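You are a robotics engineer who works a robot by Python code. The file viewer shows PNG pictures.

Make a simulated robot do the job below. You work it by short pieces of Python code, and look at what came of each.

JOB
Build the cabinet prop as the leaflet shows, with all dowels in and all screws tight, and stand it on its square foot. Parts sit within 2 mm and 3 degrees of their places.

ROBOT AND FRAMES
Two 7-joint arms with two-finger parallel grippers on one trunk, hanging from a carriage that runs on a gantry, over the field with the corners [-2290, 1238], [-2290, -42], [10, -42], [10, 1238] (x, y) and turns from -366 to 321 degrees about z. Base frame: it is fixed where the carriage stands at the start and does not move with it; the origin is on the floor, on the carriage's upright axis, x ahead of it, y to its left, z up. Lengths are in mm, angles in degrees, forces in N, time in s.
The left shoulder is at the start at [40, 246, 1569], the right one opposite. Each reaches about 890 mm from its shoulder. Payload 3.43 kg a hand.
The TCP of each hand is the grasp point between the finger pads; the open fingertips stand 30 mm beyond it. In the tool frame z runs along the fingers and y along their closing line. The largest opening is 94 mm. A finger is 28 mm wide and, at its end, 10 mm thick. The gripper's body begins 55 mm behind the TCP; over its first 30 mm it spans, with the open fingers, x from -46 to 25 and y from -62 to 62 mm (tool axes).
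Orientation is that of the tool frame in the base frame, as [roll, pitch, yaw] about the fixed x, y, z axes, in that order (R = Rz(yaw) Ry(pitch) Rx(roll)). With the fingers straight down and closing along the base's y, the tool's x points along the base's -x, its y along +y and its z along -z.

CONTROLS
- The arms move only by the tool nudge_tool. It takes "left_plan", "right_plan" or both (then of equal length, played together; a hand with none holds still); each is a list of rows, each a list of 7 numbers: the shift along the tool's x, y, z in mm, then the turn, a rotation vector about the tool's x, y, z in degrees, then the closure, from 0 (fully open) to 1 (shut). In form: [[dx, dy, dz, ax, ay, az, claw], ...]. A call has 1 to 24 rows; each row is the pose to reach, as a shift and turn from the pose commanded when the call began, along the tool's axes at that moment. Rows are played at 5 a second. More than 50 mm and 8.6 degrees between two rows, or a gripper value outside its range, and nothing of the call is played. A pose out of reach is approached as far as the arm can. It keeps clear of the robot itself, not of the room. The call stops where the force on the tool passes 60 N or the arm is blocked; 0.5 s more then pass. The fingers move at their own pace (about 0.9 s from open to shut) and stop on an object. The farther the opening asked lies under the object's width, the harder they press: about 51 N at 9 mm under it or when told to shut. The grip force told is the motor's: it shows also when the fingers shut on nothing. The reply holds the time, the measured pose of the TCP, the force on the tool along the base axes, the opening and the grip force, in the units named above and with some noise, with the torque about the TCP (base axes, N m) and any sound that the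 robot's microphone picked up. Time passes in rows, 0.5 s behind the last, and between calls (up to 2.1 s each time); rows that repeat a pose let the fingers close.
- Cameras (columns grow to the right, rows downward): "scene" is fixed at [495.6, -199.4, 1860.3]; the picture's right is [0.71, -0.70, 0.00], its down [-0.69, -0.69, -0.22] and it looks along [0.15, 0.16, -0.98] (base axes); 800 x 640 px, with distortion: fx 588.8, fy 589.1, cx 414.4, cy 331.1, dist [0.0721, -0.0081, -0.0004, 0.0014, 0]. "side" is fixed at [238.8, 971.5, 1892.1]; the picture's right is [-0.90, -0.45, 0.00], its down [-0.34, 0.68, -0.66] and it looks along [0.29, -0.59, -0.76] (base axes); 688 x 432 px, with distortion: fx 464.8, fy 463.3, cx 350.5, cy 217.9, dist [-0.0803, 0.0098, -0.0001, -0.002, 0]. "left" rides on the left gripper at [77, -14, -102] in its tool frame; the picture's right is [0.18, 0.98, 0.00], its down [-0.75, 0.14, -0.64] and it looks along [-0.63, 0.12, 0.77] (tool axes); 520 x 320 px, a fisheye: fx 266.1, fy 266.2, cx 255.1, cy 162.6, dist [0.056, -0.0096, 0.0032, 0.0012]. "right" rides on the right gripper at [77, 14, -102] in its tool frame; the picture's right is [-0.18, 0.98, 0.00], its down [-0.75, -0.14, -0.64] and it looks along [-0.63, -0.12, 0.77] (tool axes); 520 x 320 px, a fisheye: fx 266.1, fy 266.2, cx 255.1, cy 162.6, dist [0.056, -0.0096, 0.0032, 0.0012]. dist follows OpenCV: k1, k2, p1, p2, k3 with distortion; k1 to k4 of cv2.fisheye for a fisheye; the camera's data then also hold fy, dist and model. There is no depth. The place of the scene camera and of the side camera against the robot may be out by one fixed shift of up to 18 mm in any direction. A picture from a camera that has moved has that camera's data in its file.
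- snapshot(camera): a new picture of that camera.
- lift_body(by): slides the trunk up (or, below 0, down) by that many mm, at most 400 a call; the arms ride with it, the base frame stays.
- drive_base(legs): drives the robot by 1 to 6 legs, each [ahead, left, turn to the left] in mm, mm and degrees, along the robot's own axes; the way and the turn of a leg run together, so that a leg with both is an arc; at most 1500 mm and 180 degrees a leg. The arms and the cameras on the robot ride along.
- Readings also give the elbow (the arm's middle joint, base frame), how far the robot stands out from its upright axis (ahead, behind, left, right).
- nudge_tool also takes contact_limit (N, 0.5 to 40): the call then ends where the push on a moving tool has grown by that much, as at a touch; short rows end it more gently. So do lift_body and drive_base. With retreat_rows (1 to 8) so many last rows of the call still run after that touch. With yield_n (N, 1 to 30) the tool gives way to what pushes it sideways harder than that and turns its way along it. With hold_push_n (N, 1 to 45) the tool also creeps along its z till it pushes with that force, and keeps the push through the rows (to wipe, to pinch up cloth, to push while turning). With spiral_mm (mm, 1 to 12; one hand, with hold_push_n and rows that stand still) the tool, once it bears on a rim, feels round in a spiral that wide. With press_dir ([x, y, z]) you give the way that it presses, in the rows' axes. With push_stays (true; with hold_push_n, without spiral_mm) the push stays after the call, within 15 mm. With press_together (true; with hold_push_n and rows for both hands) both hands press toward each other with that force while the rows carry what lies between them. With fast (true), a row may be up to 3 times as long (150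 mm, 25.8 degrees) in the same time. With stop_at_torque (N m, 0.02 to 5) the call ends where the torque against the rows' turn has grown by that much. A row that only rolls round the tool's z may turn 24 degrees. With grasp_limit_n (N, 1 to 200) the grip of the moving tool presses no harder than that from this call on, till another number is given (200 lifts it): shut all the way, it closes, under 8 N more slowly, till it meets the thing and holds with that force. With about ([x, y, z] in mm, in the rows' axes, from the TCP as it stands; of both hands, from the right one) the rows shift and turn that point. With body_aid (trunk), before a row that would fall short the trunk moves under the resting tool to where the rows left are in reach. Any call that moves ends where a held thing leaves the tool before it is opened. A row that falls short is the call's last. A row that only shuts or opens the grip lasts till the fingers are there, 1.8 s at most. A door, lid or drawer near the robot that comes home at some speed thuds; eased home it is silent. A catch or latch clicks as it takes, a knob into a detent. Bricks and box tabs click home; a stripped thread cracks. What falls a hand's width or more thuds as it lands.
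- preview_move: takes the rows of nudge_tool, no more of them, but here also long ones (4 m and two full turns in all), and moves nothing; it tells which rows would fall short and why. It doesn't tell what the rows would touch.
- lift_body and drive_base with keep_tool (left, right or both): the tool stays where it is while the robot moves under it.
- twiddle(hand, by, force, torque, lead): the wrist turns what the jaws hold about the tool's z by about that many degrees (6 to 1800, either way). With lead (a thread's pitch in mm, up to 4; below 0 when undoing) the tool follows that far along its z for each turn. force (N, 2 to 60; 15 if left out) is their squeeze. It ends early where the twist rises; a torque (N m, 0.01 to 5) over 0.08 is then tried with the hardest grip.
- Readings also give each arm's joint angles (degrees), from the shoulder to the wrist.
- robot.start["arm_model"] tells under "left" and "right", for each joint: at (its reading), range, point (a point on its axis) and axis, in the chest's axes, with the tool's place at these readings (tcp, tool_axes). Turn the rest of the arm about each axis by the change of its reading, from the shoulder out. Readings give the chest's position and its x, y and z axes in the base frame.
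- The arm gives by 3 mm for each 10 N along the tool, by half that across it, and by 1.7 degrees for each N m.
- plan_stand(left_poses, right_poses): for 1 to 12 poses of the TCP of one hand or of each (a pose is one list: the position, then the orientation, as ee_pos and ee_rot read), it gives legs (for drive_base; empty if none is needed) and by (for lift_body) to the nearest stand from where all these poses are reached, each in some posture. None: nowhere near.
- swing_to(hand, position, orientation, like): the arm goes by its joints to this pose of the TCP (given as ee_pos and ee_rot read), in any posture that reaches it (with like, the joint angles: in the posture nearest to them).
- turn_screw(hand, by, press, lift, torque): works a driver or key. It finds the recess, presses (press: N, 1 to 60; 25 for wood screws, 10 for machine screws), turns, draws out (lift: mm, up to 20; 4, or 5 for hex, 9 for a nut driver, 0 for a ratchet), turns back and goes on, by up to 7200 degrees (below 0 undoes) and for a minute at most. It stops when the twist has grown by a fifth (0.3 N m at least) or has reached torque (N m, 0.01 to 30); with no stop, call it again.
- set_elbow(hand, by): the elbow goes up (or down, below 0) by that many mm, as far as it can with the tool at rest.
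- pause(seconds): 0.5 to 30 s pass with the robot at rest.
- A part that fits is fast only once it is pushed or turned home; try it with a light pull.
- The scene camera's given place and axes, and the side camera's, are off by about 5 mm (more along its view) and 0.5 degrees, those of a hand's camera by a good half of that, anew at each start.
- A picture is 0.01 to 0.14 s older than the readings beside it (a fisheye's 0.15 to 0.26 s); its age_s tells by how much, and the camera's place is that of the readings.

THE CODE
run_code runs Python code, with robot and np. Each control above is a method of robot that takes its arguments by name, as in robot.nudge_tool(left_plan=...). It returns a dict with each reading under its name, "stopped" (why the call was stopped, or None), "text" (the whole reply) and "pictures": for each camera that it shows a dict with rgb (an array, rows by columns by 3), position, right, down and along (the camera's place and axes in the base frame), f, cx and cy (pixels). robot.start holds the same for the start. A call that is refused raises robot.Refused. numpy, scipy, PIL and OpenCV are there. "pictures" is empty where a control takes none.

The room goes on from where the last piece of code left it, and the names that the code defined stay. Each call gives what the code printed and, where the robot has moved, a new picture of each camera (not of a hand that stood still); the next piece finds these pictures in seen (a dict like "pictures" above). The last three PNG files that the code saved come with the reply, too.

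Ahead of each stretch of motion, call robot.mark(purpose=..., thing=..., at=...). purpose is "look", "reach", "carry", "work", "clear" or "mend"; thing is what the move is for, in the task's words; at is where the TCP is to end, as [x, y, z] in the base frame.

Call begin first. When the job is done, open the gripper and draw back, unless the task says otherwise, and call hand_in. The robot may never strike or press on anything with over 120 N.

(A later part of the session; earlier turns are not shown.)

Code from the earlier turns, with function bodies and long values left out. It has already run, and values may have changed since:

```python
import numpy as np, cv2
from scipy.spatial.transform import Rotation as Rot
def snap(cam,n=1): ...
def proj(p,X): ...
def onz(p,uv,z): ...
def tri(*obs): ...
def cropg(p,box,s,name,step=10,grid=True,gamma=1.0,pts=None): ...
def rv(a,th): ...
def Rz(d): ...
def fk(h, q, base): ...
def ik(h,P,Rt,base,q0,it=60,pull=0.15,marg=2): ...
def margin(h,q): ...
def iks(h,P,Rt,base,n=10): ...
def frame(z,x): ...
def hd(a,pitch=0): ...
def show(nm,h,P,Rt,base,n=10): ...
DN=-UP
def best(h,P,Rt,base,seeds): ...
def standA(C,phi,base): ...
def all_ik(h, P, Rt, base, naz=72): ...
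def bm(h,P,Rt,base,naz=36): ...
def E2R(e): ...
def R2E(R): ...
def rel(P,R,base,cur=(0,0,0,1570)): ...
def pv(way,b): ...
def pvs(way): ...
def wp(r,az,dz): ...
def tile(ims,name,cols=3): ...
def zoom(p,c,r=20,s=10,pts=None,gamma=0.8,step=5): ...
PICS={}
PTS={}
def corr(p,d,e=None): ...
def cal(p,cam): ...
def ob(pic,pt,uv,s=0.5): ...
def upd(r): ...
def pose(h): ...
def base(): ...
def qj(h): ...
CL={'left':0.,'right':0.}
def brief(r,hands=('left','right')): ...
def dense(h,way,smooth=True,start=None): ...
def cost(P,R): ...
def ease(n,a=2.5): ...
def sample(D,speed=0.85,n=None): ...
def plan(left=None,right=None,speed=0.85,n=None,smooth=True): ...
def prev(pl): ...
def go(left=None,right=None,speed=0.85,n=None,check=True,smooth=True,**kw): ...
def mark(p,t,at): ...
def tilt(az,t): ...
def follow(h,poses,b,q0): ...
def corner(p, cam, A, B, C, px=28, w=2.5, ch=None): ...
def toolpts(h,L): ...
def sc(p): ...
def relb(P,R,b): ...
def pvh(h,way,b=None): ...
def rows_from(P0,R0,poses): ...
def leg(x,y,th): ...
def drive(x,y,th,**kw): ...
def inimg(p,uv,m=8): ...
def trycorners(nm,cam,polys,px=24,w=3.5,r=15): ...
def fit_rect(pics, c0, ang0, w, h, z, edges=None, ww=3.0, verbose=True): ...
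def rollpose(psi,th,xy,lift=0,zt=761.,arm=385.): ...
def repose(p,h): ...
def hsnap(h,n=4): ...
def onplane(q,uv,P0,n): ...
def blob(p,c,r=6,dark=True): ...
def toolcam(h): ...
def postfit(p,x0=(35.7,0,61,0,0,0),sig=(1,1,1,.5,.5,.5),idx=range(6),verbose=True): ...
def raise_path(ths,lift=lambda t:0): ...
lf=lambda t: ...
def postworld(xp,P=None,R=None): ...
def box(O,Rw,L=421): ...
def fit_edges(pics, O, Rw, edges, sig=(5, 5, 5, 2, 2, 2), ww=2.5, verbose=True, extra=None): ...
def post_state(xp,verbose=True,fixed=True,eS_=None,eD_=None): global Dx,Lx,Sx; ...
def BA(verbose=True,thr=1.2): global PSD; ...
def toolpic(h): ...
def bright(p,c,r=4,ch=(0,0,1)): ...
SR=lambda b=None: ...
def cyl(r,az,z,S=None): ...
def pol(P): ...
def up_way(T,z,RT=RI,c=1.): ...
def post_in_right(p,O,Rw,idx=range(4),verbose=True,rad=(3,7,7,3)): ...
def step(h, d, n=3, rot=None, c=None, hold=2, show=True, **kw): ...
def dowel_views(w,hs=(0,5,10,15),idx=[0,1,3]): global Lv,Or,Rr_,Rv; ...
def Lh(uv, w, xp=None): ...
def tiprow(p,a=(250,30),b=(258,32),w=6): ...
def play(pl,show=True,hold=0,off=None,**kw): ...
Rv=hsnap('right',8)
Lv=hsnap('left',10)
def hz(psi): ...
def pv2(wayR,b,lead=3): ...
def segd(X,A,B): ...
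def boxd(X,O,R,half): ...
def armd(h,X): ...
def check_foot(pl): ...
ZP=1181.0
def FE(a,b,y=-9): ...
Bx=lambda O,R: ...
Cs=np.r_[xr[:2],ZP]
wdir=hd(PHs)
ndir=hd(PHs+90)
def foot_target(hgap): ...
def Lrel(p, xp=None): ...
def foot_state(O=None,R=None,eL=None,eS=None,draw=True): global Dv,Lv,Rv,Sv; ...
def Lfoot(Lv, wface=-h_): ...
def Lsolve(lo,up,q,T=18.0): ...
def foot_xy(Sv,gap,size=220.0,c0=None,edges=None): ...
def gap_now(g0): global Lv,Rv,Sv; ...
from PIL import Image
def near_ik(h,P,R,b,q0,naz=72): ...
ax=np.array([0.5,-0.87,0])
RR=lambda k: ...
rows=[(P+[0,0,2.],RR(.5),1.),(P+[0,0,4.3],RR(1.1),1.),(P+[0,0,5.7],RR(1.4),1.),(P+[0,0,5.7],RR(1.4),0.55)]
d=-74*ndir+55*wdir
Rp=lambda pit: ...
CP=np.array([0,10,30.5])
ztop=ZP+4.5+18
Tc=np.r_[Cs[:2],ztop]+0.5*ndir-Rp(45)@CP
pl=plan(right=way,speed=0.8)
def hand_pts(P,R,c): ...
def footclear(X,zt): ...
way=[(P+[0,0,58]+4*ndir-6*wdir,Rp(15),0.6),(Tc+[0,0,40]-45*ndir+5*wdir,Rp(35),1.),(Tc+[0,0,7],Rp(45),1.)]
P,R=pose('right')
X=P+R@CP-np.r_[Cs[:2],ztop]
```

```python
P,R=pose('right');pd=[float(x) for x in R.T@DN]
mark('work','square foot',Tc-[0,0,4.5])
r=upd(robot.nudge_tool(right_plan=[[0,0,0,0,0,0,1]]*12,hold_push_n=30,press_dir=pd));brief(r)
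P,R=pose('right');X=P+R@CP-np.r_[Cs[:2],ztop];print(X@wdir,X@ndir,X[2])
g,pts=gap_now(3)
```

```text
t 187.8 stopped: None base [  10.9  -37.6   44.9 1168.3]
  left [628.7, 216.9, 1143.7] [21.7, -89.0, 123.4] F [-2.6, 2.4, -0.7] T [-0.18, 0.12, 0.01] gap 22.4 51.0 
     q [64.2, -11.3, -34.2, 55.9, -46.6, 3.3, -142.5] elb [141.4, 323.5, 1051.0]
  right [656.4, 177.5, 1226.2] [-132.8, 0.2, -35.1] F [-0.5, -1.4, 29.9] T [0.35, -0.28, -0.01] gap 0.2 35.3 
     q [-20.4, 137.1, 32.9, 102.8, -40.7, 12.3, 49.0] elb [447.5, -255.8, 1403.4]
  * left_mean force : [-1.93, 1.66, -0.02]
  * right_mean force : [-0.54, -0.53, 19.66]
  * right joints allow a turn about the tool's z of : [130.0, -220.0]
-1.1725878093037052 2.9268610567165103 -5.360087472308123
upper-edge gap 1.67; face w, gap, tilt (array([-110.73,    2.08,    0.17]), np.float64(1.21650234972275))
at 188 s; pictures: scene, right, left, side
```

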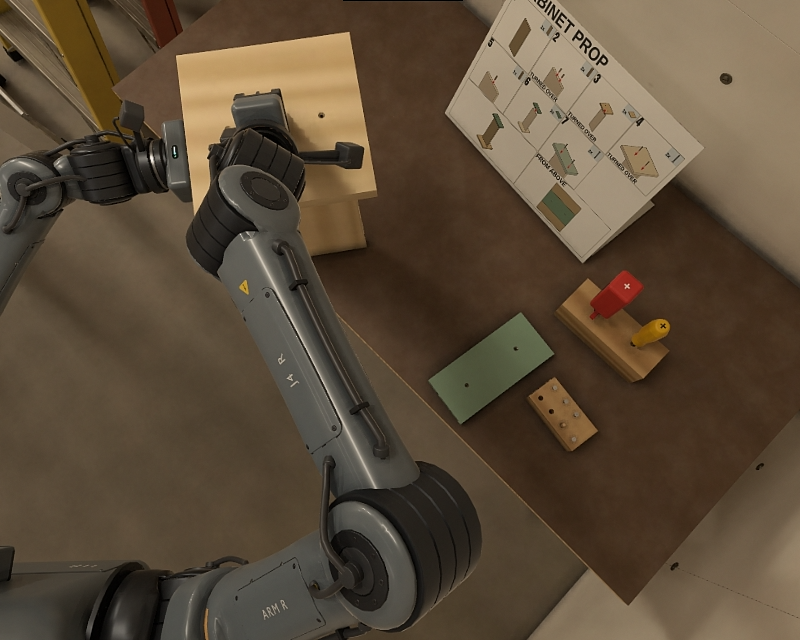

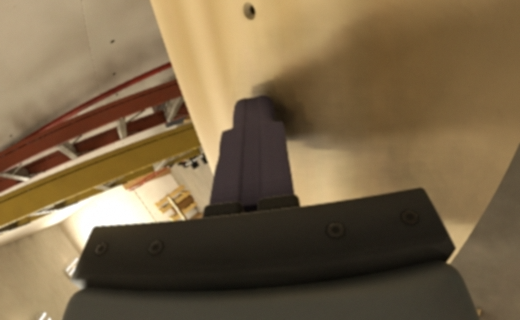

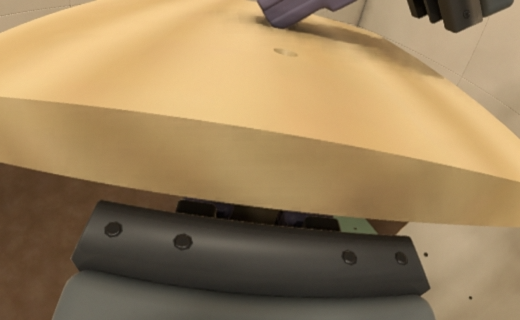

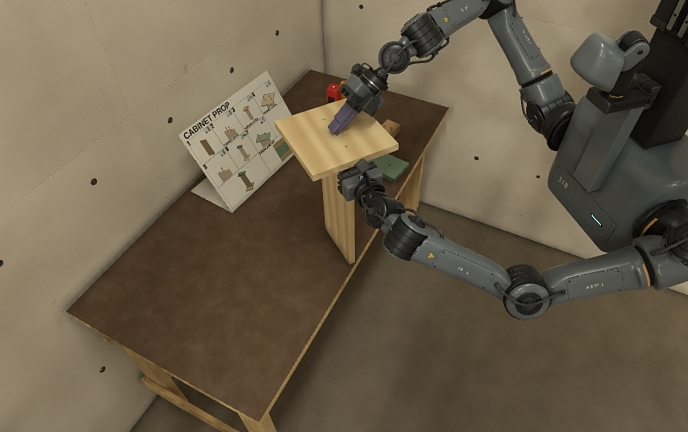

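```python
r=upd(robot.nudge_tool(right_plan=[[0,0,0,0,0,0,1]]*9,hold_push_n=45,press_dir=pd));brief(r)
P,R=pose('right');X=P+R@CP-np.r_[Cs[:2],ztop];print(X@wdir,X@ndir,X[2])
g,pts=gap_now(0.5)
```

```text
t 189.8 stopped: None base [  10.9  -37.6   44.9 1168.3]
  left [629.9, 216.2, 1142.6] [31.3, -88.9, 113.6] F [-2.3, 3.2, 0.1] T [-0.24, 0.15, -0.03] gap 22.4 50.8 
     q [64.2, -11.3, -34.1, 55.9, -46.7, 3.3, -142.3] elb [141.4, 323.5, 1051.0]
  right [657.6, 178.1, 1222.2] [-131.6, 0.0, -34.9] F [-0.5, -2.6, 44.4] T [0.51, -0.41, -0.01] gap 0.2 35.5 
     q [-20.4, 136.4, 32.7, 103.9, -39.9, 10.4, 49.1] elb [451.2, -261.5, 1400.5]
  * left_mean force : [-2.88, 3.6, 0.13]
  * right_mean force : [-0.43, -2.24, 41.9]
  * right joints allow a turn about the tool's z of : [130.0, -220.0]
-0.49578581431820046 4.692460151602299 -9.02773039087856
upper-edge gap 0.67; face w, gap, tilt (array([-110.76,    1.11,    0.17]), np.float64(1.056850599788835))
at 190 s; pictures: scene, left, side
```

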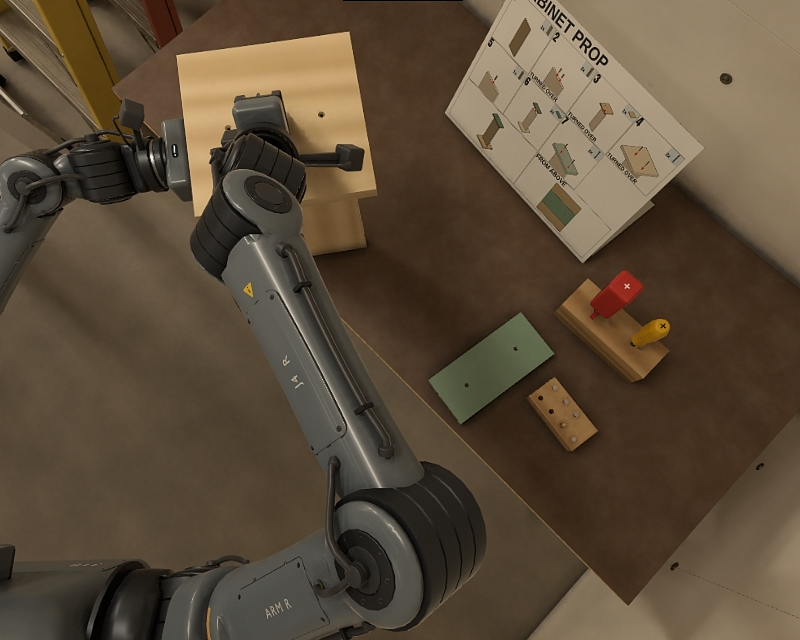

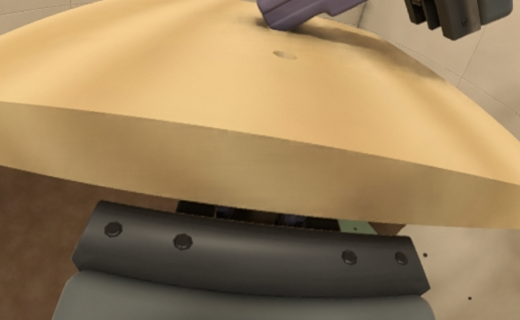

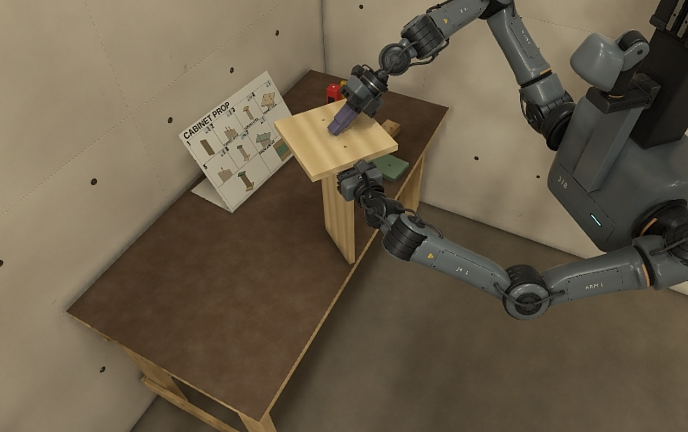

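```python
r=step('right',np.array([0,0,-4.])-1.5*ndir,n=3,hold=3)
g,pts=gap_now(0.5)
```

```text
t 191.1 stopped: None base [  10.9  -37.6   44.9 1168.3]
  right [657.3, 177.6, 1221.9] [-131.2, 0.1, -35.0] F [1.3, -1.5, 47.3] T [0.58, -0.49, -0.04] gap 0.2 35.0 
     q [-20.2, 136.1, 32.7, 104.4, -39.8, 9.8, 49.1] elb [451.9, -263.0, 1400.4]
  * left_mean force : [-4.73, 2.92, -0.12]
  * right_mean force : [0.97, -1.32, 48.83]
  * right joints allow a turn about the tool's z of : [130.0, -220.0]
upper-edge gap 0.66; face w, gap, tilt (array([-110.76,    1.11,    0.16]), np.float64(1.064939720950798))
at 191 s; pictures: scene, side
```

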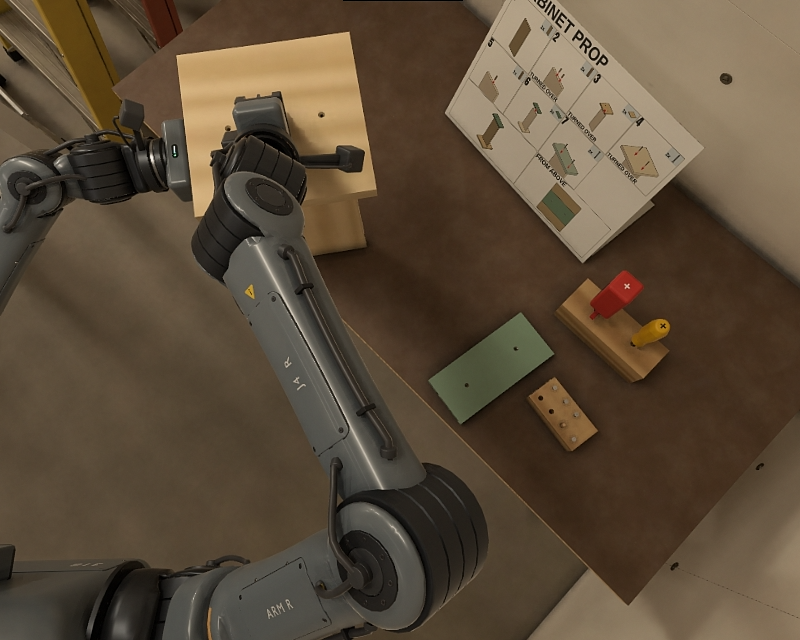

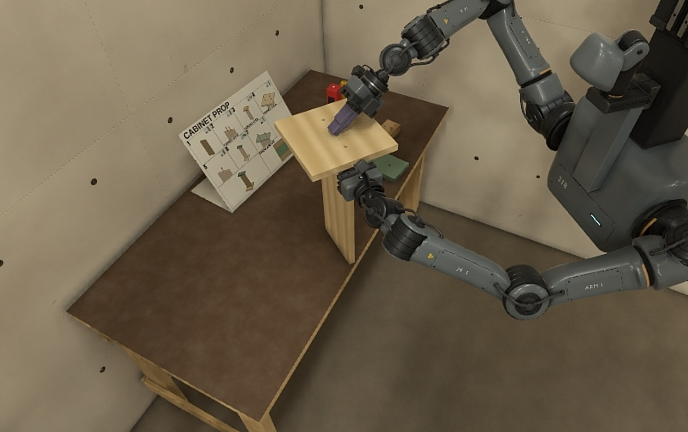

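```python
import time
t0=time.time()
PL,RL=pose('left');qL=qj('left')
def fam_m(P,b,fam,xh=None):
    # best margin ignoring j7 (yaw is free)
    s=all_ik('right',P,frame(DN,hd(0 if fam>0 else 172)),b,36)+all_ik('right',P,frame(DN,hd(90 if fam>0 else 262)),b,36)
    s=[q for q in s if (q[1]>85 and q[0]<60 if fam>0 else (q[5]<0 and q[1]<110))]
    if not s: return -1,None
    f=lambda q:margin('right',np.r_[q[:6],0])
    q=max(s,key=f);return f(q),q
H1=np.r_[(Cs-58*wdir)[:2],0];H2=np.r_[(Cs+58*wdir)[:2],0];Ld=150
for fam in (1,-1):
  print('family',fam)
  for th in (15,25,35,45,55):
    out=[]
    for z in (1170,1250,1330,1410,1490,1570):
        b=(10,-42,th,z)
        a=min(fam_m([765,-328,zz],b,fam)[0] for zz in (803+Ld,863+Ld))
        c=min(fam_m(H+[0,0,zz],b,fam)[0] for H in(H1,H2) for zz in (1199+Ld,1255+Ld))
        l=bm('left',PL,RL,b)[0]
        out.append('%3d/%3d/%3d'%(a,c,l))
    print(th,'  '.join(out))
print(time.time()-t0)
```

```text
family 1
15  -1/ -1/ 46   -1/ -1/ 48   -1/ -1/ 53   -1/ -1/ 60   -1/ -1/ 56   -1/ -1/ 45
25   5/ -1/ 56    2/ -1/ 55   -1/ -1/ 52   -1/ -1/ 48   -1/ -1/ 40   -1/ -1/ 23
35  16/ -1/ 41   14/ -1/ 39    0/ -1/ 37   -1/ -1/ 32   -1/ -1/ 22   -1/ -1/ -1
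45  22/ -1/ 25   27/ -1/ 23   17/ -1/ 20   -1/ -1/ 13   -1/ -1/ -1   -1/ -1/ -1
55  20/ -1/  7   28/ -1/  5   35/ -1/ -1   38/ -1/ -1   -1/ -1/ -1   -1/  2/ -1
family -1
15   6/ -1/ 46   13/ -1/ 48   20/ -1/ 53   -1/ -1/ 60   -1/ -1/ 56   -1/ -1/ 45
25  -1/ -1/ 56   -1/ -1/ 55    6/ -1/ 52   25/ -1/ 48   -1/  0/ 40   -1/  0/ 23
35  -1/ -1/ 41   -1/ -1/ 39    2/ -1/ 37   15/ -1/ 32   33/ -1/ 22   -1/ -1/ -1
45  -1/ -1/ 25   -1/ -1/ 23    0/ -1/ 20   10/ -1/ 13   28/ -1/ -1   -1/ -1/ -1
55  -1/ -1/  7   -1/ -1/  5   -1/ -1/ -1    9/ -1/ -1   26/ -1/ -1   -1/ -1/ -1
15.299504041671753
at 191 s; pictures: none, as the robot has not moved
```

```python
def sols(P,b,naz=48):
    return all_ik('right',P,frame(DN,hd(b[2])),b,naz)+all_ik('right',P,frame(DN,hd(b[2]+183.7)),b,naz)
m6=lambda q:margin('right',np.r_[q[:6],0])
b=(0,0,0,1500);S=np.array([40,-246.2,1500])
t0=time.time()
for az in (15,35):
  print('az',az,' columns r =',list(range(440,721,20)))
  for dz in (-240,-200,-160,-120,-80,-40,0):
    o=[]
    for r_ in range(440,721,20):
        s=sols(S+r_*hd(az)+[0,0,dz],b)
        a=max([m6(q) for q in s if q[5]<0],default=-1);c=max([m6(q) for q in s if q[5]>0],default=-1)
        o.append('%2s/%2s'%('%d'%a if a>=0 else '.','%d'%c if c>=0 else '.'))
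    print('%5d'%dz,' '.join(o))
print(time.time()-t0)
```

```text
az 15  columns r = [440, 460, 480, 500, 520, 540, 560, 580, 600, 620, 640, 660, 680, 700, 720]
 -240  ./18  ./20  ./21  ./18  ./19  ./19  ./19  ./19  ./17  ./14  3/10 13/ . 12/ .  9/ .  ./ .
 -200  ./16  ./20  ./21  ./17  ./19  ./18  ./18  ./18  ./16  ./12  2/ 9  8/ . 11/ .  9/ .  ./ .
 -160  ./17  ./19  ./19  ./17  ./17  ./16  ./18  ./15  ./14  ./12  ./ 3  4/ .  8/ .  8/ .  ./ .
 -120  ./19  ./18  ./16  ./19  ./18  ./15  ./15  ./13  ./12  ./ 8  ./ .  ./ .  8/ .  ./ .  ./ .
  -80  ./17  ./17  ./16  ./16  ./14  ./15  ./12  ./11  ./ 9  ./ 1  ./ .  3/ .  5/ .  ./ .  ./ .
  -40  ./16  ./16  ./15  ./13  ./14  ./12  ./10  ./ 9  ./ 3  ./ .  ./ .  1/ .  5/ .  ./ .  ./ .
    0  ./16  ./16  ./12  ./13  ./10  ./10  ./ 7  ./ 1  ./ .  ./ .  ./ .  2/ .  ./ .  ./ .  ./ .
az 35  columns r = [440, 460, 480, 500, 520, 540, 560, 580, 600, 620, 640, 660, 680, 700, 720]
 -240  ./25  ./25  ./21  ./21  ./18  ./17  ./14  ./11  ./ 7  ./ 2  ./ .  ./ .  ./ .  ./ .  ./ .
 -200  ./27  ./26  ./22  ./20  ./19  ./16  ./14  ./11  ./ 7  ./ 1  ./ .  ./ .  ./ .  ./ .  ./ .
 -160  ./28  ./26  ./23  ./21  ./19  ./16  ./14  ./10  ./ 6  ./ 1  ./ .  ./ .  ./ .  ./ .  ./ .
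 -120  ./27  ./26  ./23  ./22  ./18  ./17  ./13  ./10  ./ 5  ./ 0  ./ .  ./ .  ./ .  ./ .  ./ .
  -80  ./28  ./26  ./22  ./21  ./18  ./16  ./12  ./ 8  ./ 3  ./ .  ./ .  ./ .  ./ .  ./ .  ./ .
  -40  ./20  ./20  ./24  ./20  ./18  ./14  ./10  ./ 6  ./ 2  ./ .  ./ .  ./ .  ./ .  ./ .  ./ .
    0  ./20  ./19  ./19  ./19  ./16  ./12  ./ 7  ./ 4  ./ 1  ./ .  ./ .  ./ .  ./ .  ./ .  ./ .
13.634064674377441
at 191 s; pictures: none, as the robot has not moved
```

```python
RNG={h:np.array(robot.start['arm_model'][h]['range'],float) for h in('left','right')}
def fik(h,P,Rt,b,n7=90,free7=False):
    sg=1 if h=='left' else -1
    Rb=Rz(b[2]);Pl=Rb.T@(np.array(P,float)-[b[0],b[1],b[3]]);R=Rb.T@Rt
    S=np.array([40,246.2*sg,0]);W6=Pl-190*R[:,2]
    q7=np.radians(np.linspace(-180,180,n7,endpoint=False));R0=R@np.diag([-1,1,-1.])
    a=-q7*sg;X6=np.cos(a)[:,None]*R0[:,0]+np.sin(a)[:,None]*R0[:,1];Z6=R0[:,2]
    q6s=np.radians(np.linspace(-115,115,78))
    def geo(X,q6,br):
        c,s=np.cos(q6)[...,None],np.sin(q6)[...,None]
        ex=X*c-Z6*s;ez=X*s+Z6*c;W5=W6+78.1*ez;d=S-W5;fz=d-ex*(d*ex).sum(-1)[...,None];fz=br*fz/np.linalg.norm(fz,axis=-1,keepdims=True)
        E=W5+283.1*fz+31.3*ex
        return np.linalg.norm(E-S,axis=-1)-340.24,ex,ez,fz,E
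    out=[]
    for br in(1,):
        g=geo(X6[:,None,:],q6s[None,:],br)[0];i,j=np.where(g[:,:-1]*g[:,1:]<0)
        if not len(i): continue
        q6=q6s[j]+(q6s[1]-q6s[0])*g[i,j]/(g[i,j]-g[i,j+1]);gg,ex,ez,fz,E=geo(X6[i],q6,br)
        R4=np.stack([ex,np.cross(fz,ex),fz],-1);q5=sg*np.arctan2((np.cross(fz,ez)*ex).sum(1),(fz*ez).sum(1))
        e=np.einsum('nij,ni->nj',R4,E-S);q4=-(np.arctan2(e[:,0],-e[:,2])-np.arctan2(31.3,338.8))
        R3=R4@Rot.from_rotvec(np.outer(q4,[0,1,0])).as_matrix()
        A=Rot.from_matrix(R3).as_euler('YXZ')
        for B in (A,np.c_[A[:,0]+np.pi,np.pi-A[:,1],A[:,2]+np.pi]):
            q=np.degrees(np.c_[-B[:,0],sg*B[:,1],sg*B[:,2],q4,q5,q6,q7[i]]);q=(q+180)%360-180
            m=np.minimum(q-RNG[h][:,0],RNG[h][:,1]-q);m=m[:,:6].min(1) if free7 else m.min(1)
            k=(m>0)&(np.abs(gg)<3);out.append(np.c_[q,m,(Rb@E.T).T+[b[0],b[1],b[3]]][k])
    return np.vstack(out) if out else np.zeros((0,11))
P,R=pose('right');t0=time.time();s=fik('right',P,R,base());print(time.time()-t0);q0=qj('right');print(np.round(s[np.abs(s[:,:7]-q0).max(1).argmin()]),q0)
def fbest(P,b,kind):
    s=fik('right',P,frame(DN,hd(b[2])),b,90,True)
    k={'A':(s[:,5]>0)&(s[:,1]>60)&(s[:,0]<80),'B':(s[:,5]>0)&(s[:,0]>=80),'C':s[:,5]<0}[kind];s=s[k]
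    return s[s[:,7].argmax()] if len(s) else None
b=(0,0,0,1500)
for kind in 'AB':
 for dz in (-400,-200,-50,100):
  print(kind,'dz',dz)
  for az in (-60,-45,-30,-15,0,15):
    print('  az',az,[ (lambda q:'%2d'%q[7] if q is not None else ' .')(fbest(S+r_*hd(az)+[0,0,dz],b,kind)) for r_ in range(400,721,40)])
print(time.time()-t0)
```

```text
0.00902557373046875
[ -21.  135.   35.  104.  -41.    9.   48.   12.  455. -262. 1394.] [-20.2 136.1  32.7 104.4 -39.8   9.8  49.1]
A dz -400
  az -60 ['35', '39', '40', '36', '16', '19', ' 9', ' .', ' .']
  az -45 ['33', '23', '15', '14', '12', ' .', ' .', ' .', ' .']
  az -30 ['12', ' 9', ' 5', ' 1', ' .', ' .', ' .', ' .', ' .']
  az -15 [' 3', ' 2', ' .', ' .', ' .', ' .', ' .', ' .', ' .']
  az 0 [' .', ' .', ' .', ' .', ' .', ' .', ' .', ' .', ' .']
  az 15 [' .', ' .', ' .', ' .', ' .', ' .', ' .', ' .', ' .']
A dz -200
  az -60 ['20', '22', '23', '24', '25', '26', '23', '11', ' .']
  az -45 ['22', '22', '22', '21', '20', '19', '11', ' 2', ' .']
  az -30 ['18', '17', '18', '17', '15', ' 8', ' 0', ' .', ' .']
  az -15 ['16', '15', '10', ' 9', ' 4', ' .', ' .', ' .', ' .']
  az 0 [' 7', ' 6', ' 2', ' .', ' .', ' .', ' .', ' .', ' .']
  az 15 [' .', ' .', ' .', ' .', ' .', ' .', ' .', ' .', ' .']
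A dz -50
  az -60 [' 7', ' 9', ' 9', '10', '12', '12', '20', '19', ' .']
  az -45 ['11', '10', ' 8', '10', ' 8', ' 5', '11', ' 8', ' .']
  az -30 [' 9', ' 7', ' 9', ' 4', ' 3', ' .', ' 0', ' .', ' .']
  az -15 [' 5', ' 7', ' 2', ' .', ' .', ' .', ' .', ' .', ' .']
  az 0 [' 4', ' .', ' .', ' .', ' .', ' .', ' .', ' .', ' .']
  az 15 [' .', ' .', ' .', ' .', ' .', ' .', ' .', ' .', ' .']
A dz 100
  az -60 [' .', ' .', ' .', ' 0', ' 9', '11', ' 6', ' .', ' .']
  az -45 [' .', ' .', ' .', ' .', ' 6', ' 6', ' 5', ' .', ' .']
  az -30 [' .', ' .', ' .', ' .', ' 0', ' .', ' .', ' .', ' .']
  az -15 [' .', ' .', ' .', ' .', ' .', ' .', ' .', ' .', ' .']
  az 0 [' .', ' .', ' .', ' .', ' .', ' .', ' .', ' .', ' .']
  az 15 [' .', ' .', ' .', ' .', ' .', ' .', ' .', ' .', ' .']
B dz -400
  az -60 ['23', '24', '24', '24', '23', '23', ' 5', ' .', ' .']
  az -45 ['15', '23', '23', '23', '23', '20', ' 4', ' .', ' .']
  az -30 ['13', '16', '20', '21', '23', '21', ' 2', ' .', ' .']
  az -15 [' 3', '11', '22', '23', '21', '22', ' 0', ' .', ' .']
  az 0 ['10', '23', '23', '22', '20', '20', ' .', ' .', ' .']
  az 15 ['11', '22', '23', '22', '22', '20', ' 0', ' .', ' .']
B dz -200
  az -60 ['25', '33', '33', '35', '33', '31', '24', ' 2', ' .']
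  az -45 ['24', '27', '30', '29', '26', '24', '17', ' .', ' .']
  az -30 ['14', '17', '18', '22', '22', '18', '12', ' .', ' .']
  az -15 [' 2', ' 5', '10', ' 9', '14', '16', ' 8', ' .', ' .']
  az 0 ['12', '11', '13', '16', '12', '12', ' 5', ' .', ' .']
  az 15 ['20', '19', '17', '18', '18', '16', ' 8', ' .', ' .']
B dz -50
  az -60 ['21', '22', '22', '23', '24', '24', '22', ' 5', ' .']
  az -45 ['16', '22', '25', '26', '26', '21', ' 7', ' .', ' .']
  az -30 ['10', '15', '19', '20', '18', '12', ' .', ' .', ' .']
  az -15 [' 3', ' 7', ' 9', '13', '12', ' 4', ' .', ' .', ' .']
  az 0 [' 7', '11', ' 8', ' 8', ' 6', ' .', ' .', ' .', ' .']
  az 15 ['17', '15', '16', '14', '12', ' 4', ' .', ' .', ' .']
B dz 100
  az -60 [' 9', ' 8', ' 7', ' 9', '16', '17', ' 6', ' .', ' .']
  az -45 [' 9', '10', '10', '12', '12', ' 6', ' .', ' .', ' .']
  az -30 [' 8', '10', '12', ' 5', ' 1', ' 1', ' .', ' .', ' .']
  az -15 [' 6', ' 8', ' 2', ' .', ' .', ' .', ' .', ' .', ' .']
  az 0 [' 0', ' .', ' .', ' .', ' .', ' .', ' .', ' .', ' .']
  az 15 [' 6', ' 8', ' 2', ' .', ' .', ' .', ' .', ' .', ' .']
1.0912106037139893
at 191 s; pictures: none, as the robot has not moved
```

```python
def fB(P,b):
    s=fik('right',P,frame(DN,hd(b[2])),b,90,True);s=s[(s[:,5]>0)&(((s[:,0]>=80)&(s[:,2]<0))|((s[:,0]<80)&(s[:,1]>60)))]
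    return s[s[:,7].argmax()] if len(s) else None
def mL(b):
    s=fik('left',PL,RL,b);s=s[np.abs(s[:,6]-qL[6])<80] if len(s) else s
    return s[:,7].max() if len(s) else -1
mm=lambda q:-1 if q is None else q[7]
res=[];t0=time.time()
for th in range(30,66,5):
  for y in (-42,0,40,80,120,160,200):
    for z in (1300,1340,1380,1420,1460,1500):
        b=(10,y,th,z);l=mL(b)
        if l<3: continue
        c=min(mm(fB(H+[0,0,zz],b)) for H in(H1,H2) for zz in (1199+Ld,1255+Ld))
        if c<3: continue
        a=min(mm(fB([765,-328,zz],b)) for zz in (803+Ld,863+Ld))
        res.append((b,round(l),round(c),round(a)))
print(time.time()-t0)
for r_ in sorted(res,key=lambda r:-min(r[1],r[2]))[:30]: print(r_)
print()
for r_ in sorted(res,key=lambda r:-min(r[1:]))[:10]: print(r_)
```

```text
2.7327842712402344
((10, 160, 30, 1500), 17, 5, -1)
((10, 80, 35, 1500), 16, 5, -1)
((10, 120, 35, 1500), 13, 5, -1)
((10, 80, 30, 1500), 25, 4, -1)
((10, 120, 30, 1500), 21, 4, -1)
((10, 200, 35, 1500), 4, 4, -1)
((10, 120, 40, 1500), 4, 3, -1)

((10, 80, 30, 1500), 25, 4, -1)
((10, 120, 30, 1500), 21, 4, -1)
((10, 160, 30, 1500), 17, 5, -1)
((10, 80, 35, 1500), 16, 5, -1)
((10, 120, 35, 1500), 13, 5, -1)
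((10, 200, 35, 1500), 4, 4, -1)
((10, 120, 40, 1500), 4, 3, -1)
at 191 s; pictures: none, as the robot has not moved
```

```python
def fAll(P,b):
    s=fik('right',P,frame(DN,hd(b[2])),b,120,True);o={}
    for k,m in (('B',(s[:,5]>0)&(((s[:,0]>=80)&(s[:,2]<0))|((s[:,0]<80)&(s[:,1]>60)))),('P',(s[:,5]>0)&(s[:,0]>=80)&(s[:,2]>0)),('C',s[:,5]<0)):
        o[k]=s[m][s[m][:,7].argmax()] if m.any() else None
    return o
res=[];t0=time.time()
for th in range(5,56,5):
  for y in (-42,0,40,80,120,160,200,260,320):
   for x in (10,-20,-50):
    for z in (1420,1460,1500,1540,1580,1620):
        b=(x,y,th,z);l=mL(b)
        if l<5: continue
        o=[[fAll(H+[0,0,zz],b) for zz in (1199+Ld,1255+Ld)] for H in(H1,H2)]
        for k in 'BPC':
            res.append((k,b,round(l),[round(min(mm(a[k]) for a in oo)) for oo in o]))
print(time.time()-t0)
for k in 'BPC':
  for nm,key in (('both',lambda r:-min(r[2],*r[3])),('H1',lambda r:-min(r[2],r[3][0])),('H2',lambda r:-min(r[2],r[3][1]))):
    print(k,nm,[r[1:] for r in sorted([r for r in res if r[0]==k],key=key)[:5]])
```

```text
12.323373317718506
B both [((10, 200, 15, 1620), 13, [18, 12]), ((10, 260, 10, 1620), 11, [18, 11]), ((10, 120, 20, 1620), 11, [19, 11]), ((10, 260, 15, 1580), 13, [17, 10]), ((10, 200, 20, 1580), 14, [16, 10])]
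B H1 [((10, 200, 5, 1620), 29, [18, -1]), ((10, 260, 5, 1620), 19, [18, -1]), ((10, 160, 10, 1620), 27, [18, -1]), ((10, 200, 10, 1620), 21, [18, 1]), ((10, 200, 15, 1580), 22, [18, 9])]
B H2 [((10, 200, 15, 1620), 13, [18, 12]), ((10, 260, 10, 1620), 11, [18, 11]), ((10, 120, 20, 1620), 11, [19, 11]), ((10, 260, 15, 1580), 13, [17, 10]), ((10, 200, 20, 1580), 14, [16, 10])]
P both [((10, 320, 25, 1420), 9, [8, 12]), ((10, 160, 40, 1420), 10, [8, 16]), ((10, 80, 45, 1420), 9, [8, 13]), ((10, 40, 45, 1420), 11, [7, 10]), ((-20, 260, 25, 1460), 9, [6, 7])]
P H1 [((-20, 320, 20, 1420), 10, [8, -1]), ((10, 320, 25, 1420), 9, [8, 12]), ((-20, 160, 35, 1420), 10, [8, 5]), ((-20, 80, 40, 1420), 9, [8, 0]), ((10, 160, 40, 1420), 10, [8, 16])]
P H2 [((10, 260, 20, 1540), 13, [-1, 13]), ((10, 200, 25, 1540), 14, [-1, 13]), ((10, 200, 30, 1460), 16, [3, 13]), ((10, 120, 35, 1500), 13, [2, 14]), ((10, 160, 35, 1460), 14, [4, 13])]
C both [((-20, 40, 20, 1580), 21, [8, 14]), ((10, -42, 25, 1580), 13, [7, 14]), ((10, 40, 15, 1620), 31, [4, 11]), ((-20, 80, 15, 1580), 29, [4, 14]), ((10, 80, 10, 1580), 43, [2, 9])]
C H1 [((-20, 40, 20, 1580), 21, [8, 14]), ((-50, 40, 20, 1540), 21, [8, -1]), ((-50, 120, 10, 1580), 26, [7, -1]), ((-50, 80, 15, 1540), 29, [7, -1]), ((-50, 40, 20, 1500), 30, [7, -1])]
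C H2 [((-20, 160, 10, 1620), 19, [-1, 16]), ((10, 80, 15, 1620), 28, [-1, 14]), ((-20, 80, 15, 1580), 29, [4, 14]), ((-20, 40, 20, 1580), 21, [8, 14]), ((-20, 200, 5, 1540), 37, [-1, 13])]
at 191 s; pictures: none, as the robot has not moved
```

```python
Sv=snap('scene',16);Dv=snap('side',16)
a=cropg(Sv,(545,255,685,395),7,None,gamma=0.7);b_=cropg(Dv,(310,65,410,165),9,None,gamma=0.7)
Image.fromarray(a).save('a.png');Image.fromarray(b_).save('b.png')
print([k for k in PICS.keys()] if isinstance(PICS,dict) else len(PICS));print({k:np.round(v,1) for k,v in PTS.items()})
```

```text
['S0', 'D0', 'L0', 'R0', 'L1', 'L3', 'L4', 'L5', 'L6', 'S2', 'D2', 'L8', 'L10', 'S5', 'L13', 'S6', 'D6', 'LT', 'RT', 'R1', 'R2']
{'tabBR': array([1246.5, -652.1,  759.3]), 'tabBL': array([1250.9,  744.8,  759.3]), 'blk0': array([ 785.2, -299.4,  795.5]), 'blk1': array([ 767.9, -419.1,  795.5]), 'blk2': array([ 708.1, -410.5,  795.5]), 'blk3': array([ 724.6, -291.4,  795.5]), 'fh1': array([733.7, 554.2, 777.4]), 'fh2': array([828.6, 488.3, 778.2]), 'foot0': array([753.1, 674.3, 777.6]), 'foot1': array([934.9, 549.1, 777.6]), 'foot2': array([809.9, 367.8, 777.6]), 'foot3': array([628.2, 492.8, 777.6]), 'head0': array([ 619.6, -139.1,  777.5]), 'head1': array([ 837.3, -172. ,  777.6]), 'head2': array([ 822.5, -271.6,  777.6]), 'head3': array([ 604.2, -239.2,  777.5]), 'hh1': array([ 663.6, -196.7,  777.7]), 'hh2': array([ 777.9, -214.4,  778. ]), 'leafBL': array([1041.4,  228.3,  759.8]), 'leafBR': array([ 998. , -189.8,  765.3]), 'leafTR': array([1148.5, -204.9, 1022.8]), 'post0': array([618.3, 315.8, 777.6]), 'post1': array([932. ,  34.4, 777.5]), 'post2': array([825.1, -84.7, 777.6]), 'post3': array([511.3, 196.3, 777.6]), 'redtop': array([ 918.1, -269. ,  984.3]), 'std0': array([ 954. , -216.8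,  830.2]), 'std2': array([ 883. , -407.2,  830.2]), 'std3': array([ 884. , -217.8,  830.2]), 'tabFL': array([589.6, 748. , 759.3]), 'tabFR': array([ 588.7, -651.6,  759.4]), 'yeltop': array([ 921.6, -352.6,  955.1]), 'footb0': array([747.7, 673.5, 777.6]), 'footb1': array([928.3, 546.4, 777.7]), 'footb2': array([802. , 365.9, 777.7]), 'footb3': array([621.5, 492.9, 777.5]), 'footc0': array([472.9, 497.4, 777.6]), 'footc1': array([633.5, 346.5, 777.4]), 'footc2': array([784.6, 507.2, 777.5]), 'footc3': array([623.3, 657.6, 777.5]), 'pc0': array([ 601.6,  221.4, 1184.4]), 'pc1': array([ 611.9,  236.3, 1184.3]), 'ph0': array([ 624.7,  216.4, 1184.1]), 'ph1': array([ 654.3,  195.6, 1183.4]), 'ph2': array([ 689.9,  170. , 1183.1]), 'ffm': array([-13.7, -48.4,  30.6]), 'ffp': array([-13.7,  48.4,  30.6]), 'fnm': array([ 13.8, -48.2,  30.7]), 'fnp': array([13.8, 48.2, 30.7]), 'g0': array([ 24.4, -39.7, -64.1]), 'g1': array([ 24.1, -21.9, -64. ]), 'g2': array([ 24. ,  21.9, -64. ]), 'g3': array([ 24.4,  39.7, -64.2]), 's1': array([ 769. , -313.3,  802.9]), 's2': array([ 764.9, -343.2,  802.9]), 's3': array([ 760.6, -372.6,  802.9]), 's4': array([ 726.6, -398.7,  802.9]), 'd1': array([ 737.2, -308.1,  809.1]), 'd2': array([ 733.2, -337.9,  809.1]), 'd3': array([ 729.1, -367.5,  809.1])}
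at 191 s; pictures: a.png, b.png
```

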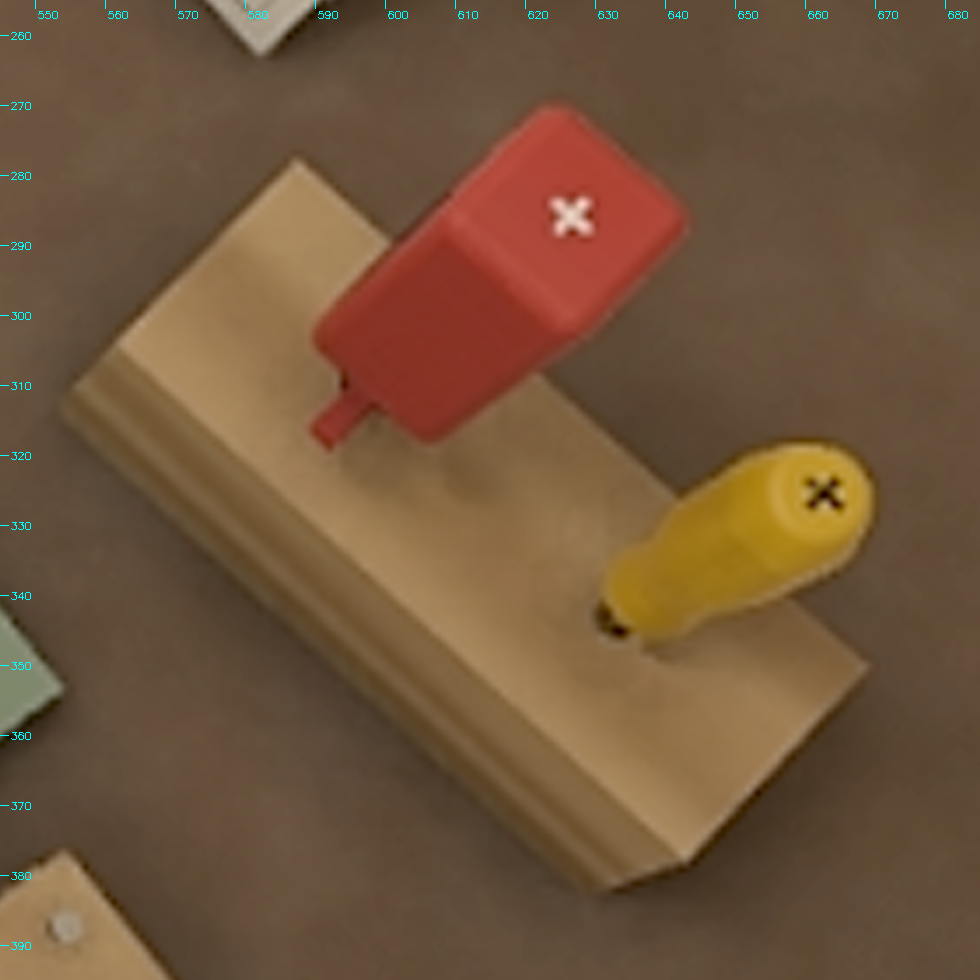

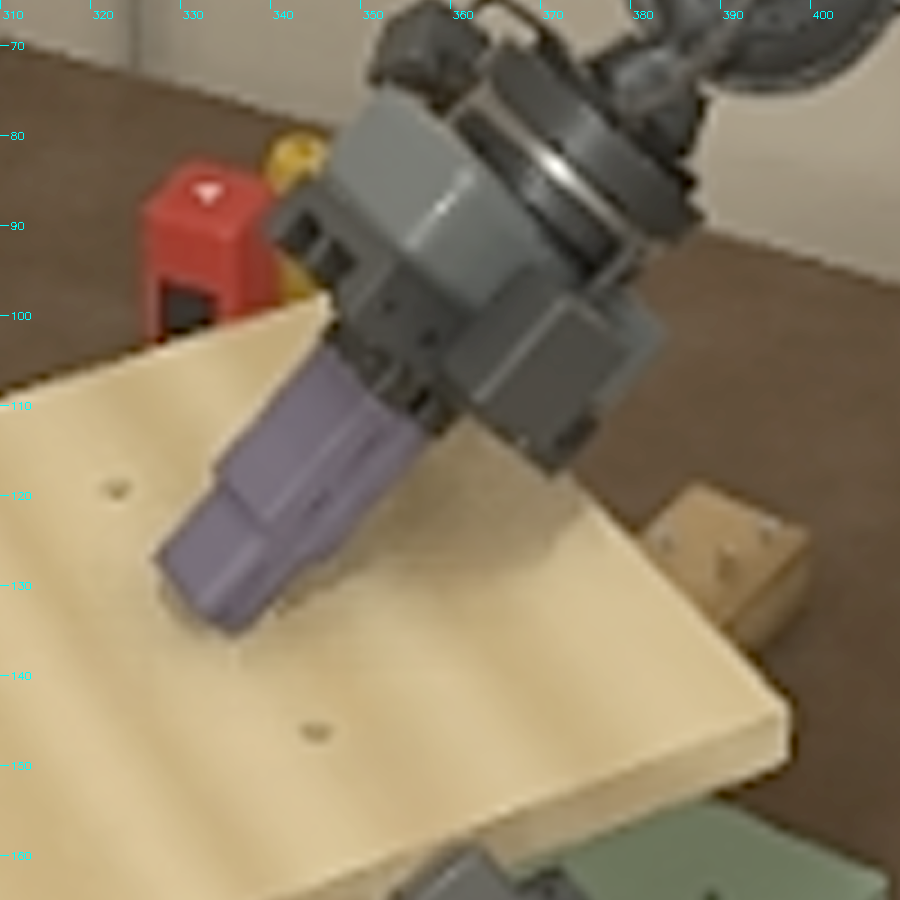

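```python
q=cal(Sv,'scene')
C=onz(q,np.array([(624.5,268.5),(644.5,285.8),(626.5,303.7),(608,284.5)]),983.);print(np.round(C,1),C.mean(0))
for i in range(4): d=C[(i+1)%4]-C[i];print(round(np.linalg.norm(d),1),round(np.degrees(np.arctan2(d[1],d[0])),1))
print(type(PICS['D0']),[type(x) for x in PICS['D0']] if isinstance(PICS['D0'],tuple) else PICS['D0'].keys())
def getp(k):
    v=PICS[k]
    if isinstance(v,tuple): 
        p=[x for x in v if isinstance(x,dict)][0];c=[x for x in v if isinstance(x,str)][0];return p,c
    return v,None
ims=[]
for k in PICS:
    p,c=getp(k)
    try:
        qq=cal(p,c);uv=proj(qq,[[918,-269,900]])[0]
        if 0<uv[0]<p['rgb'].shape[1] and 0<uv[1]<p['rgb'].shape[0] and c!='scene':
            d=np.linalg.norm(np.array(qq['position'])-[918,-269,900]);print(k,c,np.round(uv),round(d))
            pts=proj(qq,[[918,-246,z] for z in (984,960,940,920,900,880,860,830)])
            ims.append(zoom(p,uv,r=36,s=6,pts=pts,step=10))
    except Exception as e: print(k,e)
tile(ims,'a.png',3)
```

```text
[[ 937.5 -248.6  983. ]
 [ 937.7 -288.6  983. ]
 [ 896.7 -288.   983. ]
 [ 900.2 -247.8  983. ]] [ 918.02 -268.24  983.  ]
40.0 -89.8
41.0 179.1
40.3 85.1
37.4 -1.3
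<class 'tuple'> [<class 'str'>, <class 'dict'>]
D0 side [334. 106.] 1720
L0 left [ 85. 284.] 704
R0 right [292. 283.] 665
D2 side [334. 106.] 1720
L13 left [321. 119.] 748
D6 side [334. 106.] 1720
at 191 s; pictures: a.png
```

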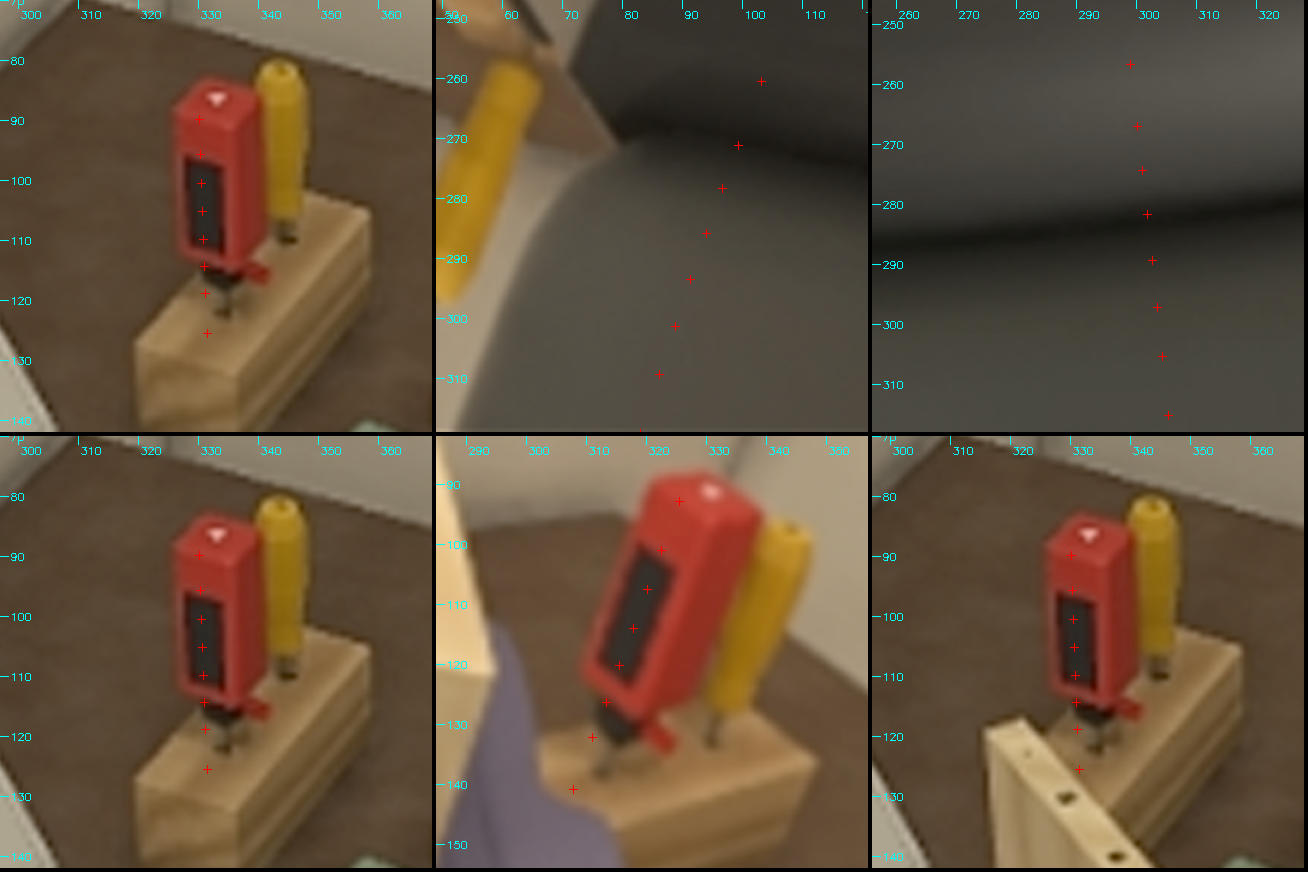

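```python
RDv=frame(DN,hd(179.5))
for b in ((10,-42,56,1168),(10,-42,54,1168),(10,-42,56,1200)):
  for T in ([900,-268,1035],[910,-268,1020],[918,-268,1000],[918,-268,936]):
    s=fik('right',T,RDv,b,180);s=s[s[:,5]<0]
    print(b,T,np.round(s[s[:,7].argmax()]) if len(s) else None, 'L',round(mL(b)))
```

```text
(10, -42, 56, 1168) [900, -268, 1035] [  80.   63.   -5.   17.   50. -108.  -54.    7.  575. -183. 1172.] L 6
(10, -42, 56, 1168) [910, -268, 1020] [  77.   69.   20.   15.  -40. -103.   26.   12.  566. -229. 1172.] L 6
(10, -42, 56, 1168) [918, -268, 1000] [  76.   63.    8.   16.   30. -101.  -36.   14.  574. -189. 1161.] L 6
(10, -42, 56, 1168) [918, -268, 936] [  61.   61.   23.   20.   26.  -97.  -32.   18.  570. -191. 1118.] L 6
(10, -42, 54, 1168) [900, -268, 1035] [  84.   60.   -7.   14.   48. -106.  -52.    9.  571. -185. 1182.] L 10
(10, -42, 54, 1168) [910, -268, 1020] [  79.   66.   18.   15.  -37. -103.   24.   12.  564. -232. 1173.] L 10
(10, -42, 54, 1168) [918, -268, 1000] [  74.   61.    9.   18.   24. -101.  -30.   14.  570. -196. 1154.] L 10
(10, -42, 54, 1168) [918, -268, 936] [  62.   59.   22.   21.   20.  -97.  -26.   18.  566. -198. 1116.] L 10
(10, -42, 56, 1200) [900, -268, 1035] [  76.   62.    1.   16.   52. -104.  -56.   11.  575. -181. 1192.] L 5
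(10, -42, 56, 1200) [910, -268, 1020] [  73.   62.    8.   17.   41. -101.  -46.   14.  574. -184. 1184.] L 5
(10, -42, 56, 1200) [918, -268, 1000] [  64.   66.   28.   18.  -29.  -99.   16.   16.  567. -223. 1171.] L 5
(10, -42, 56, 1200) [918, -268, 936] [  50.   62.   38.   22.  -16.  -95.    4.   20.  562. -214. 1127.] L 5
at 191 s; pictures: none, as the robot has not moved
```

```python
def track(h,poses,q0,b,free=0.15):
    qs=[];q=np.array(q0,float)
    for P,R in poses:
        s=fik(h,P,R,b,180)
        if not len(s): qs.append(None);continue
        k=(np.abs(s[:,:7]-q).sum(1)+free*np.maximum(0,20-s[:,7])**2).argmin();q=s[k,:7];qs.append(s[k])
    return qs
b1=(10,-42,54,1168);b0=base()
T1=np.array([905,-268,1030.]);s=fik('right',T1,RDv,b1,180);s=s[s[:,5]<0];print(np.round(s[s[:,7]>6][::4]))
Pret=np.array([735,-75,1270.]);Rret=frame(hd(30,-30),hd(-60))
P,R=pose('right');pl=plan(right=[(P+[0,0,45],Rp(43),1.),(Pret,Rret,0.25)]);qs=track('right',[p[:2] for p in pl['right']],qj('right'),b0);print(np.round(qs[-1]),prev(pl))
qa=qs[-1][:7];qb=s[s[:,7].argmax()][:7]
for bb in (b0,b1):
  print(bb)
  for u in np.linspace(0,1,11):
    Pq,Rq,ps,ax=fk('right',qa+(qb-qa)*u,bb);print(np.round(Pq),np.round(Rq[:,2],2),'elbow',np.round(ps[3]),round(footclear(hand_pts(Pq,Rq,0.25),1199)))
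```

```text
[[  80.   61.   -2.   17.   42. -106.  -46.    9.  571. -190. 1169.]
 [  78.   66.   22.   17.  -42. -106.   28.    9.  564. -233. 1170.]]
[  26.  111.    5.  112.  -62.   -5.   38.   22.  417. -426. 1294.] every row is in reach
(10.9, -37.6, 44.9, 1168.3)
[ 735.  -75. 1270.] [ 0.75  0.43 -0.5 ] elbow [ 417. -426. 1294.] 104
[ 788. -131. 1350.] [ 0.89  0.36 -0.28] elbow [ 424. -431. 1270.] 181
[ 828. -212. 1407.] [ 0.97  0.2  -0.12] elbow [ 432. -432. 1247.] 268
[ 856. -305. 1431.] [ 1.    0.   -0.06] elbow [ 443. -428. 1226.] 355
[ 875. -395. 1419.] [ 0.98 -0.2  -0.1 ] elbow [ 454. -421. 1207.] 430
[ 888. -470. 1374.] [ 0.91 -0.34 -0.24] elbow [ 467. -410. 1191.] 487
[ 895. -517. 1306.] [ 0.8  -0.41 -0.44] elbow [ 480. -395. 1179.] 512
[ 896. -531. 1225.] [ 0.65 -0.38 -0.65] elbow [ 493. -378. 1170.] 515
[ 892. -512. 1146.] [ 0.47 -0.28 -0.84] elbow [ 505. -358. 1166.] 499
[ 879. -466. 1078.] [ 0.25 -0.14 -0.96] elbow [ 517. -336. 1166.] 463
[ 859. -402. 1030.] [ 0. -0. -1.] elbow [ 528. -313. 1170.] 413
(10, -42, 54, 1168)
[ 731.   36. 1270.] [ 0.67  0.55 -0.5 ] elbow [ 472. -361. 1293.] 25
[ 792.  -12. 1350.] [ 0.82  0.5  -0.28] elbow [ 480. -365. 1270.] 120
[ 844.  -85. 1407.] [ 0.93  0.35 -0.12] elbow [ 489. -364. 1247.] 204
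[ 887. -172. 1431.] [ 0.99  0.16 -0.06] elbow [ 498. -359. 1226.] 283
[ 920. -259. 1419.] [ 0.99 -0.04 -0.1 ] elbow [ 508. -350. 1207.] 350
[ 944. -330. 1374.] [ 0.95 -0.19 -0.24] elbow [ 519. -337. 1191.] 393
[ 958. -375. 1306.] [ 0.85 -0.27 -0.44] elbow [ 529. -321. 1178.] 414
[ 962. -389. 1225.] [ 0.71 -0.27 -0.65] elbow [ 539. -302. 1170.] 417
[ 955. -371. 1145.] [ 0.51 -0.2  -0.84] elbow [ 549. -280. 1166.] 400
[ 935. -328. 1078.] [ 0.27 -0.1  -0.96] elbow [ 557. -257. 1166.] 367
[ 905. -268. 1030.] [ 0. -0. -1.] elbow [ 564. -233. 1170.] 320
at 191 s; pictures: scene, side
```

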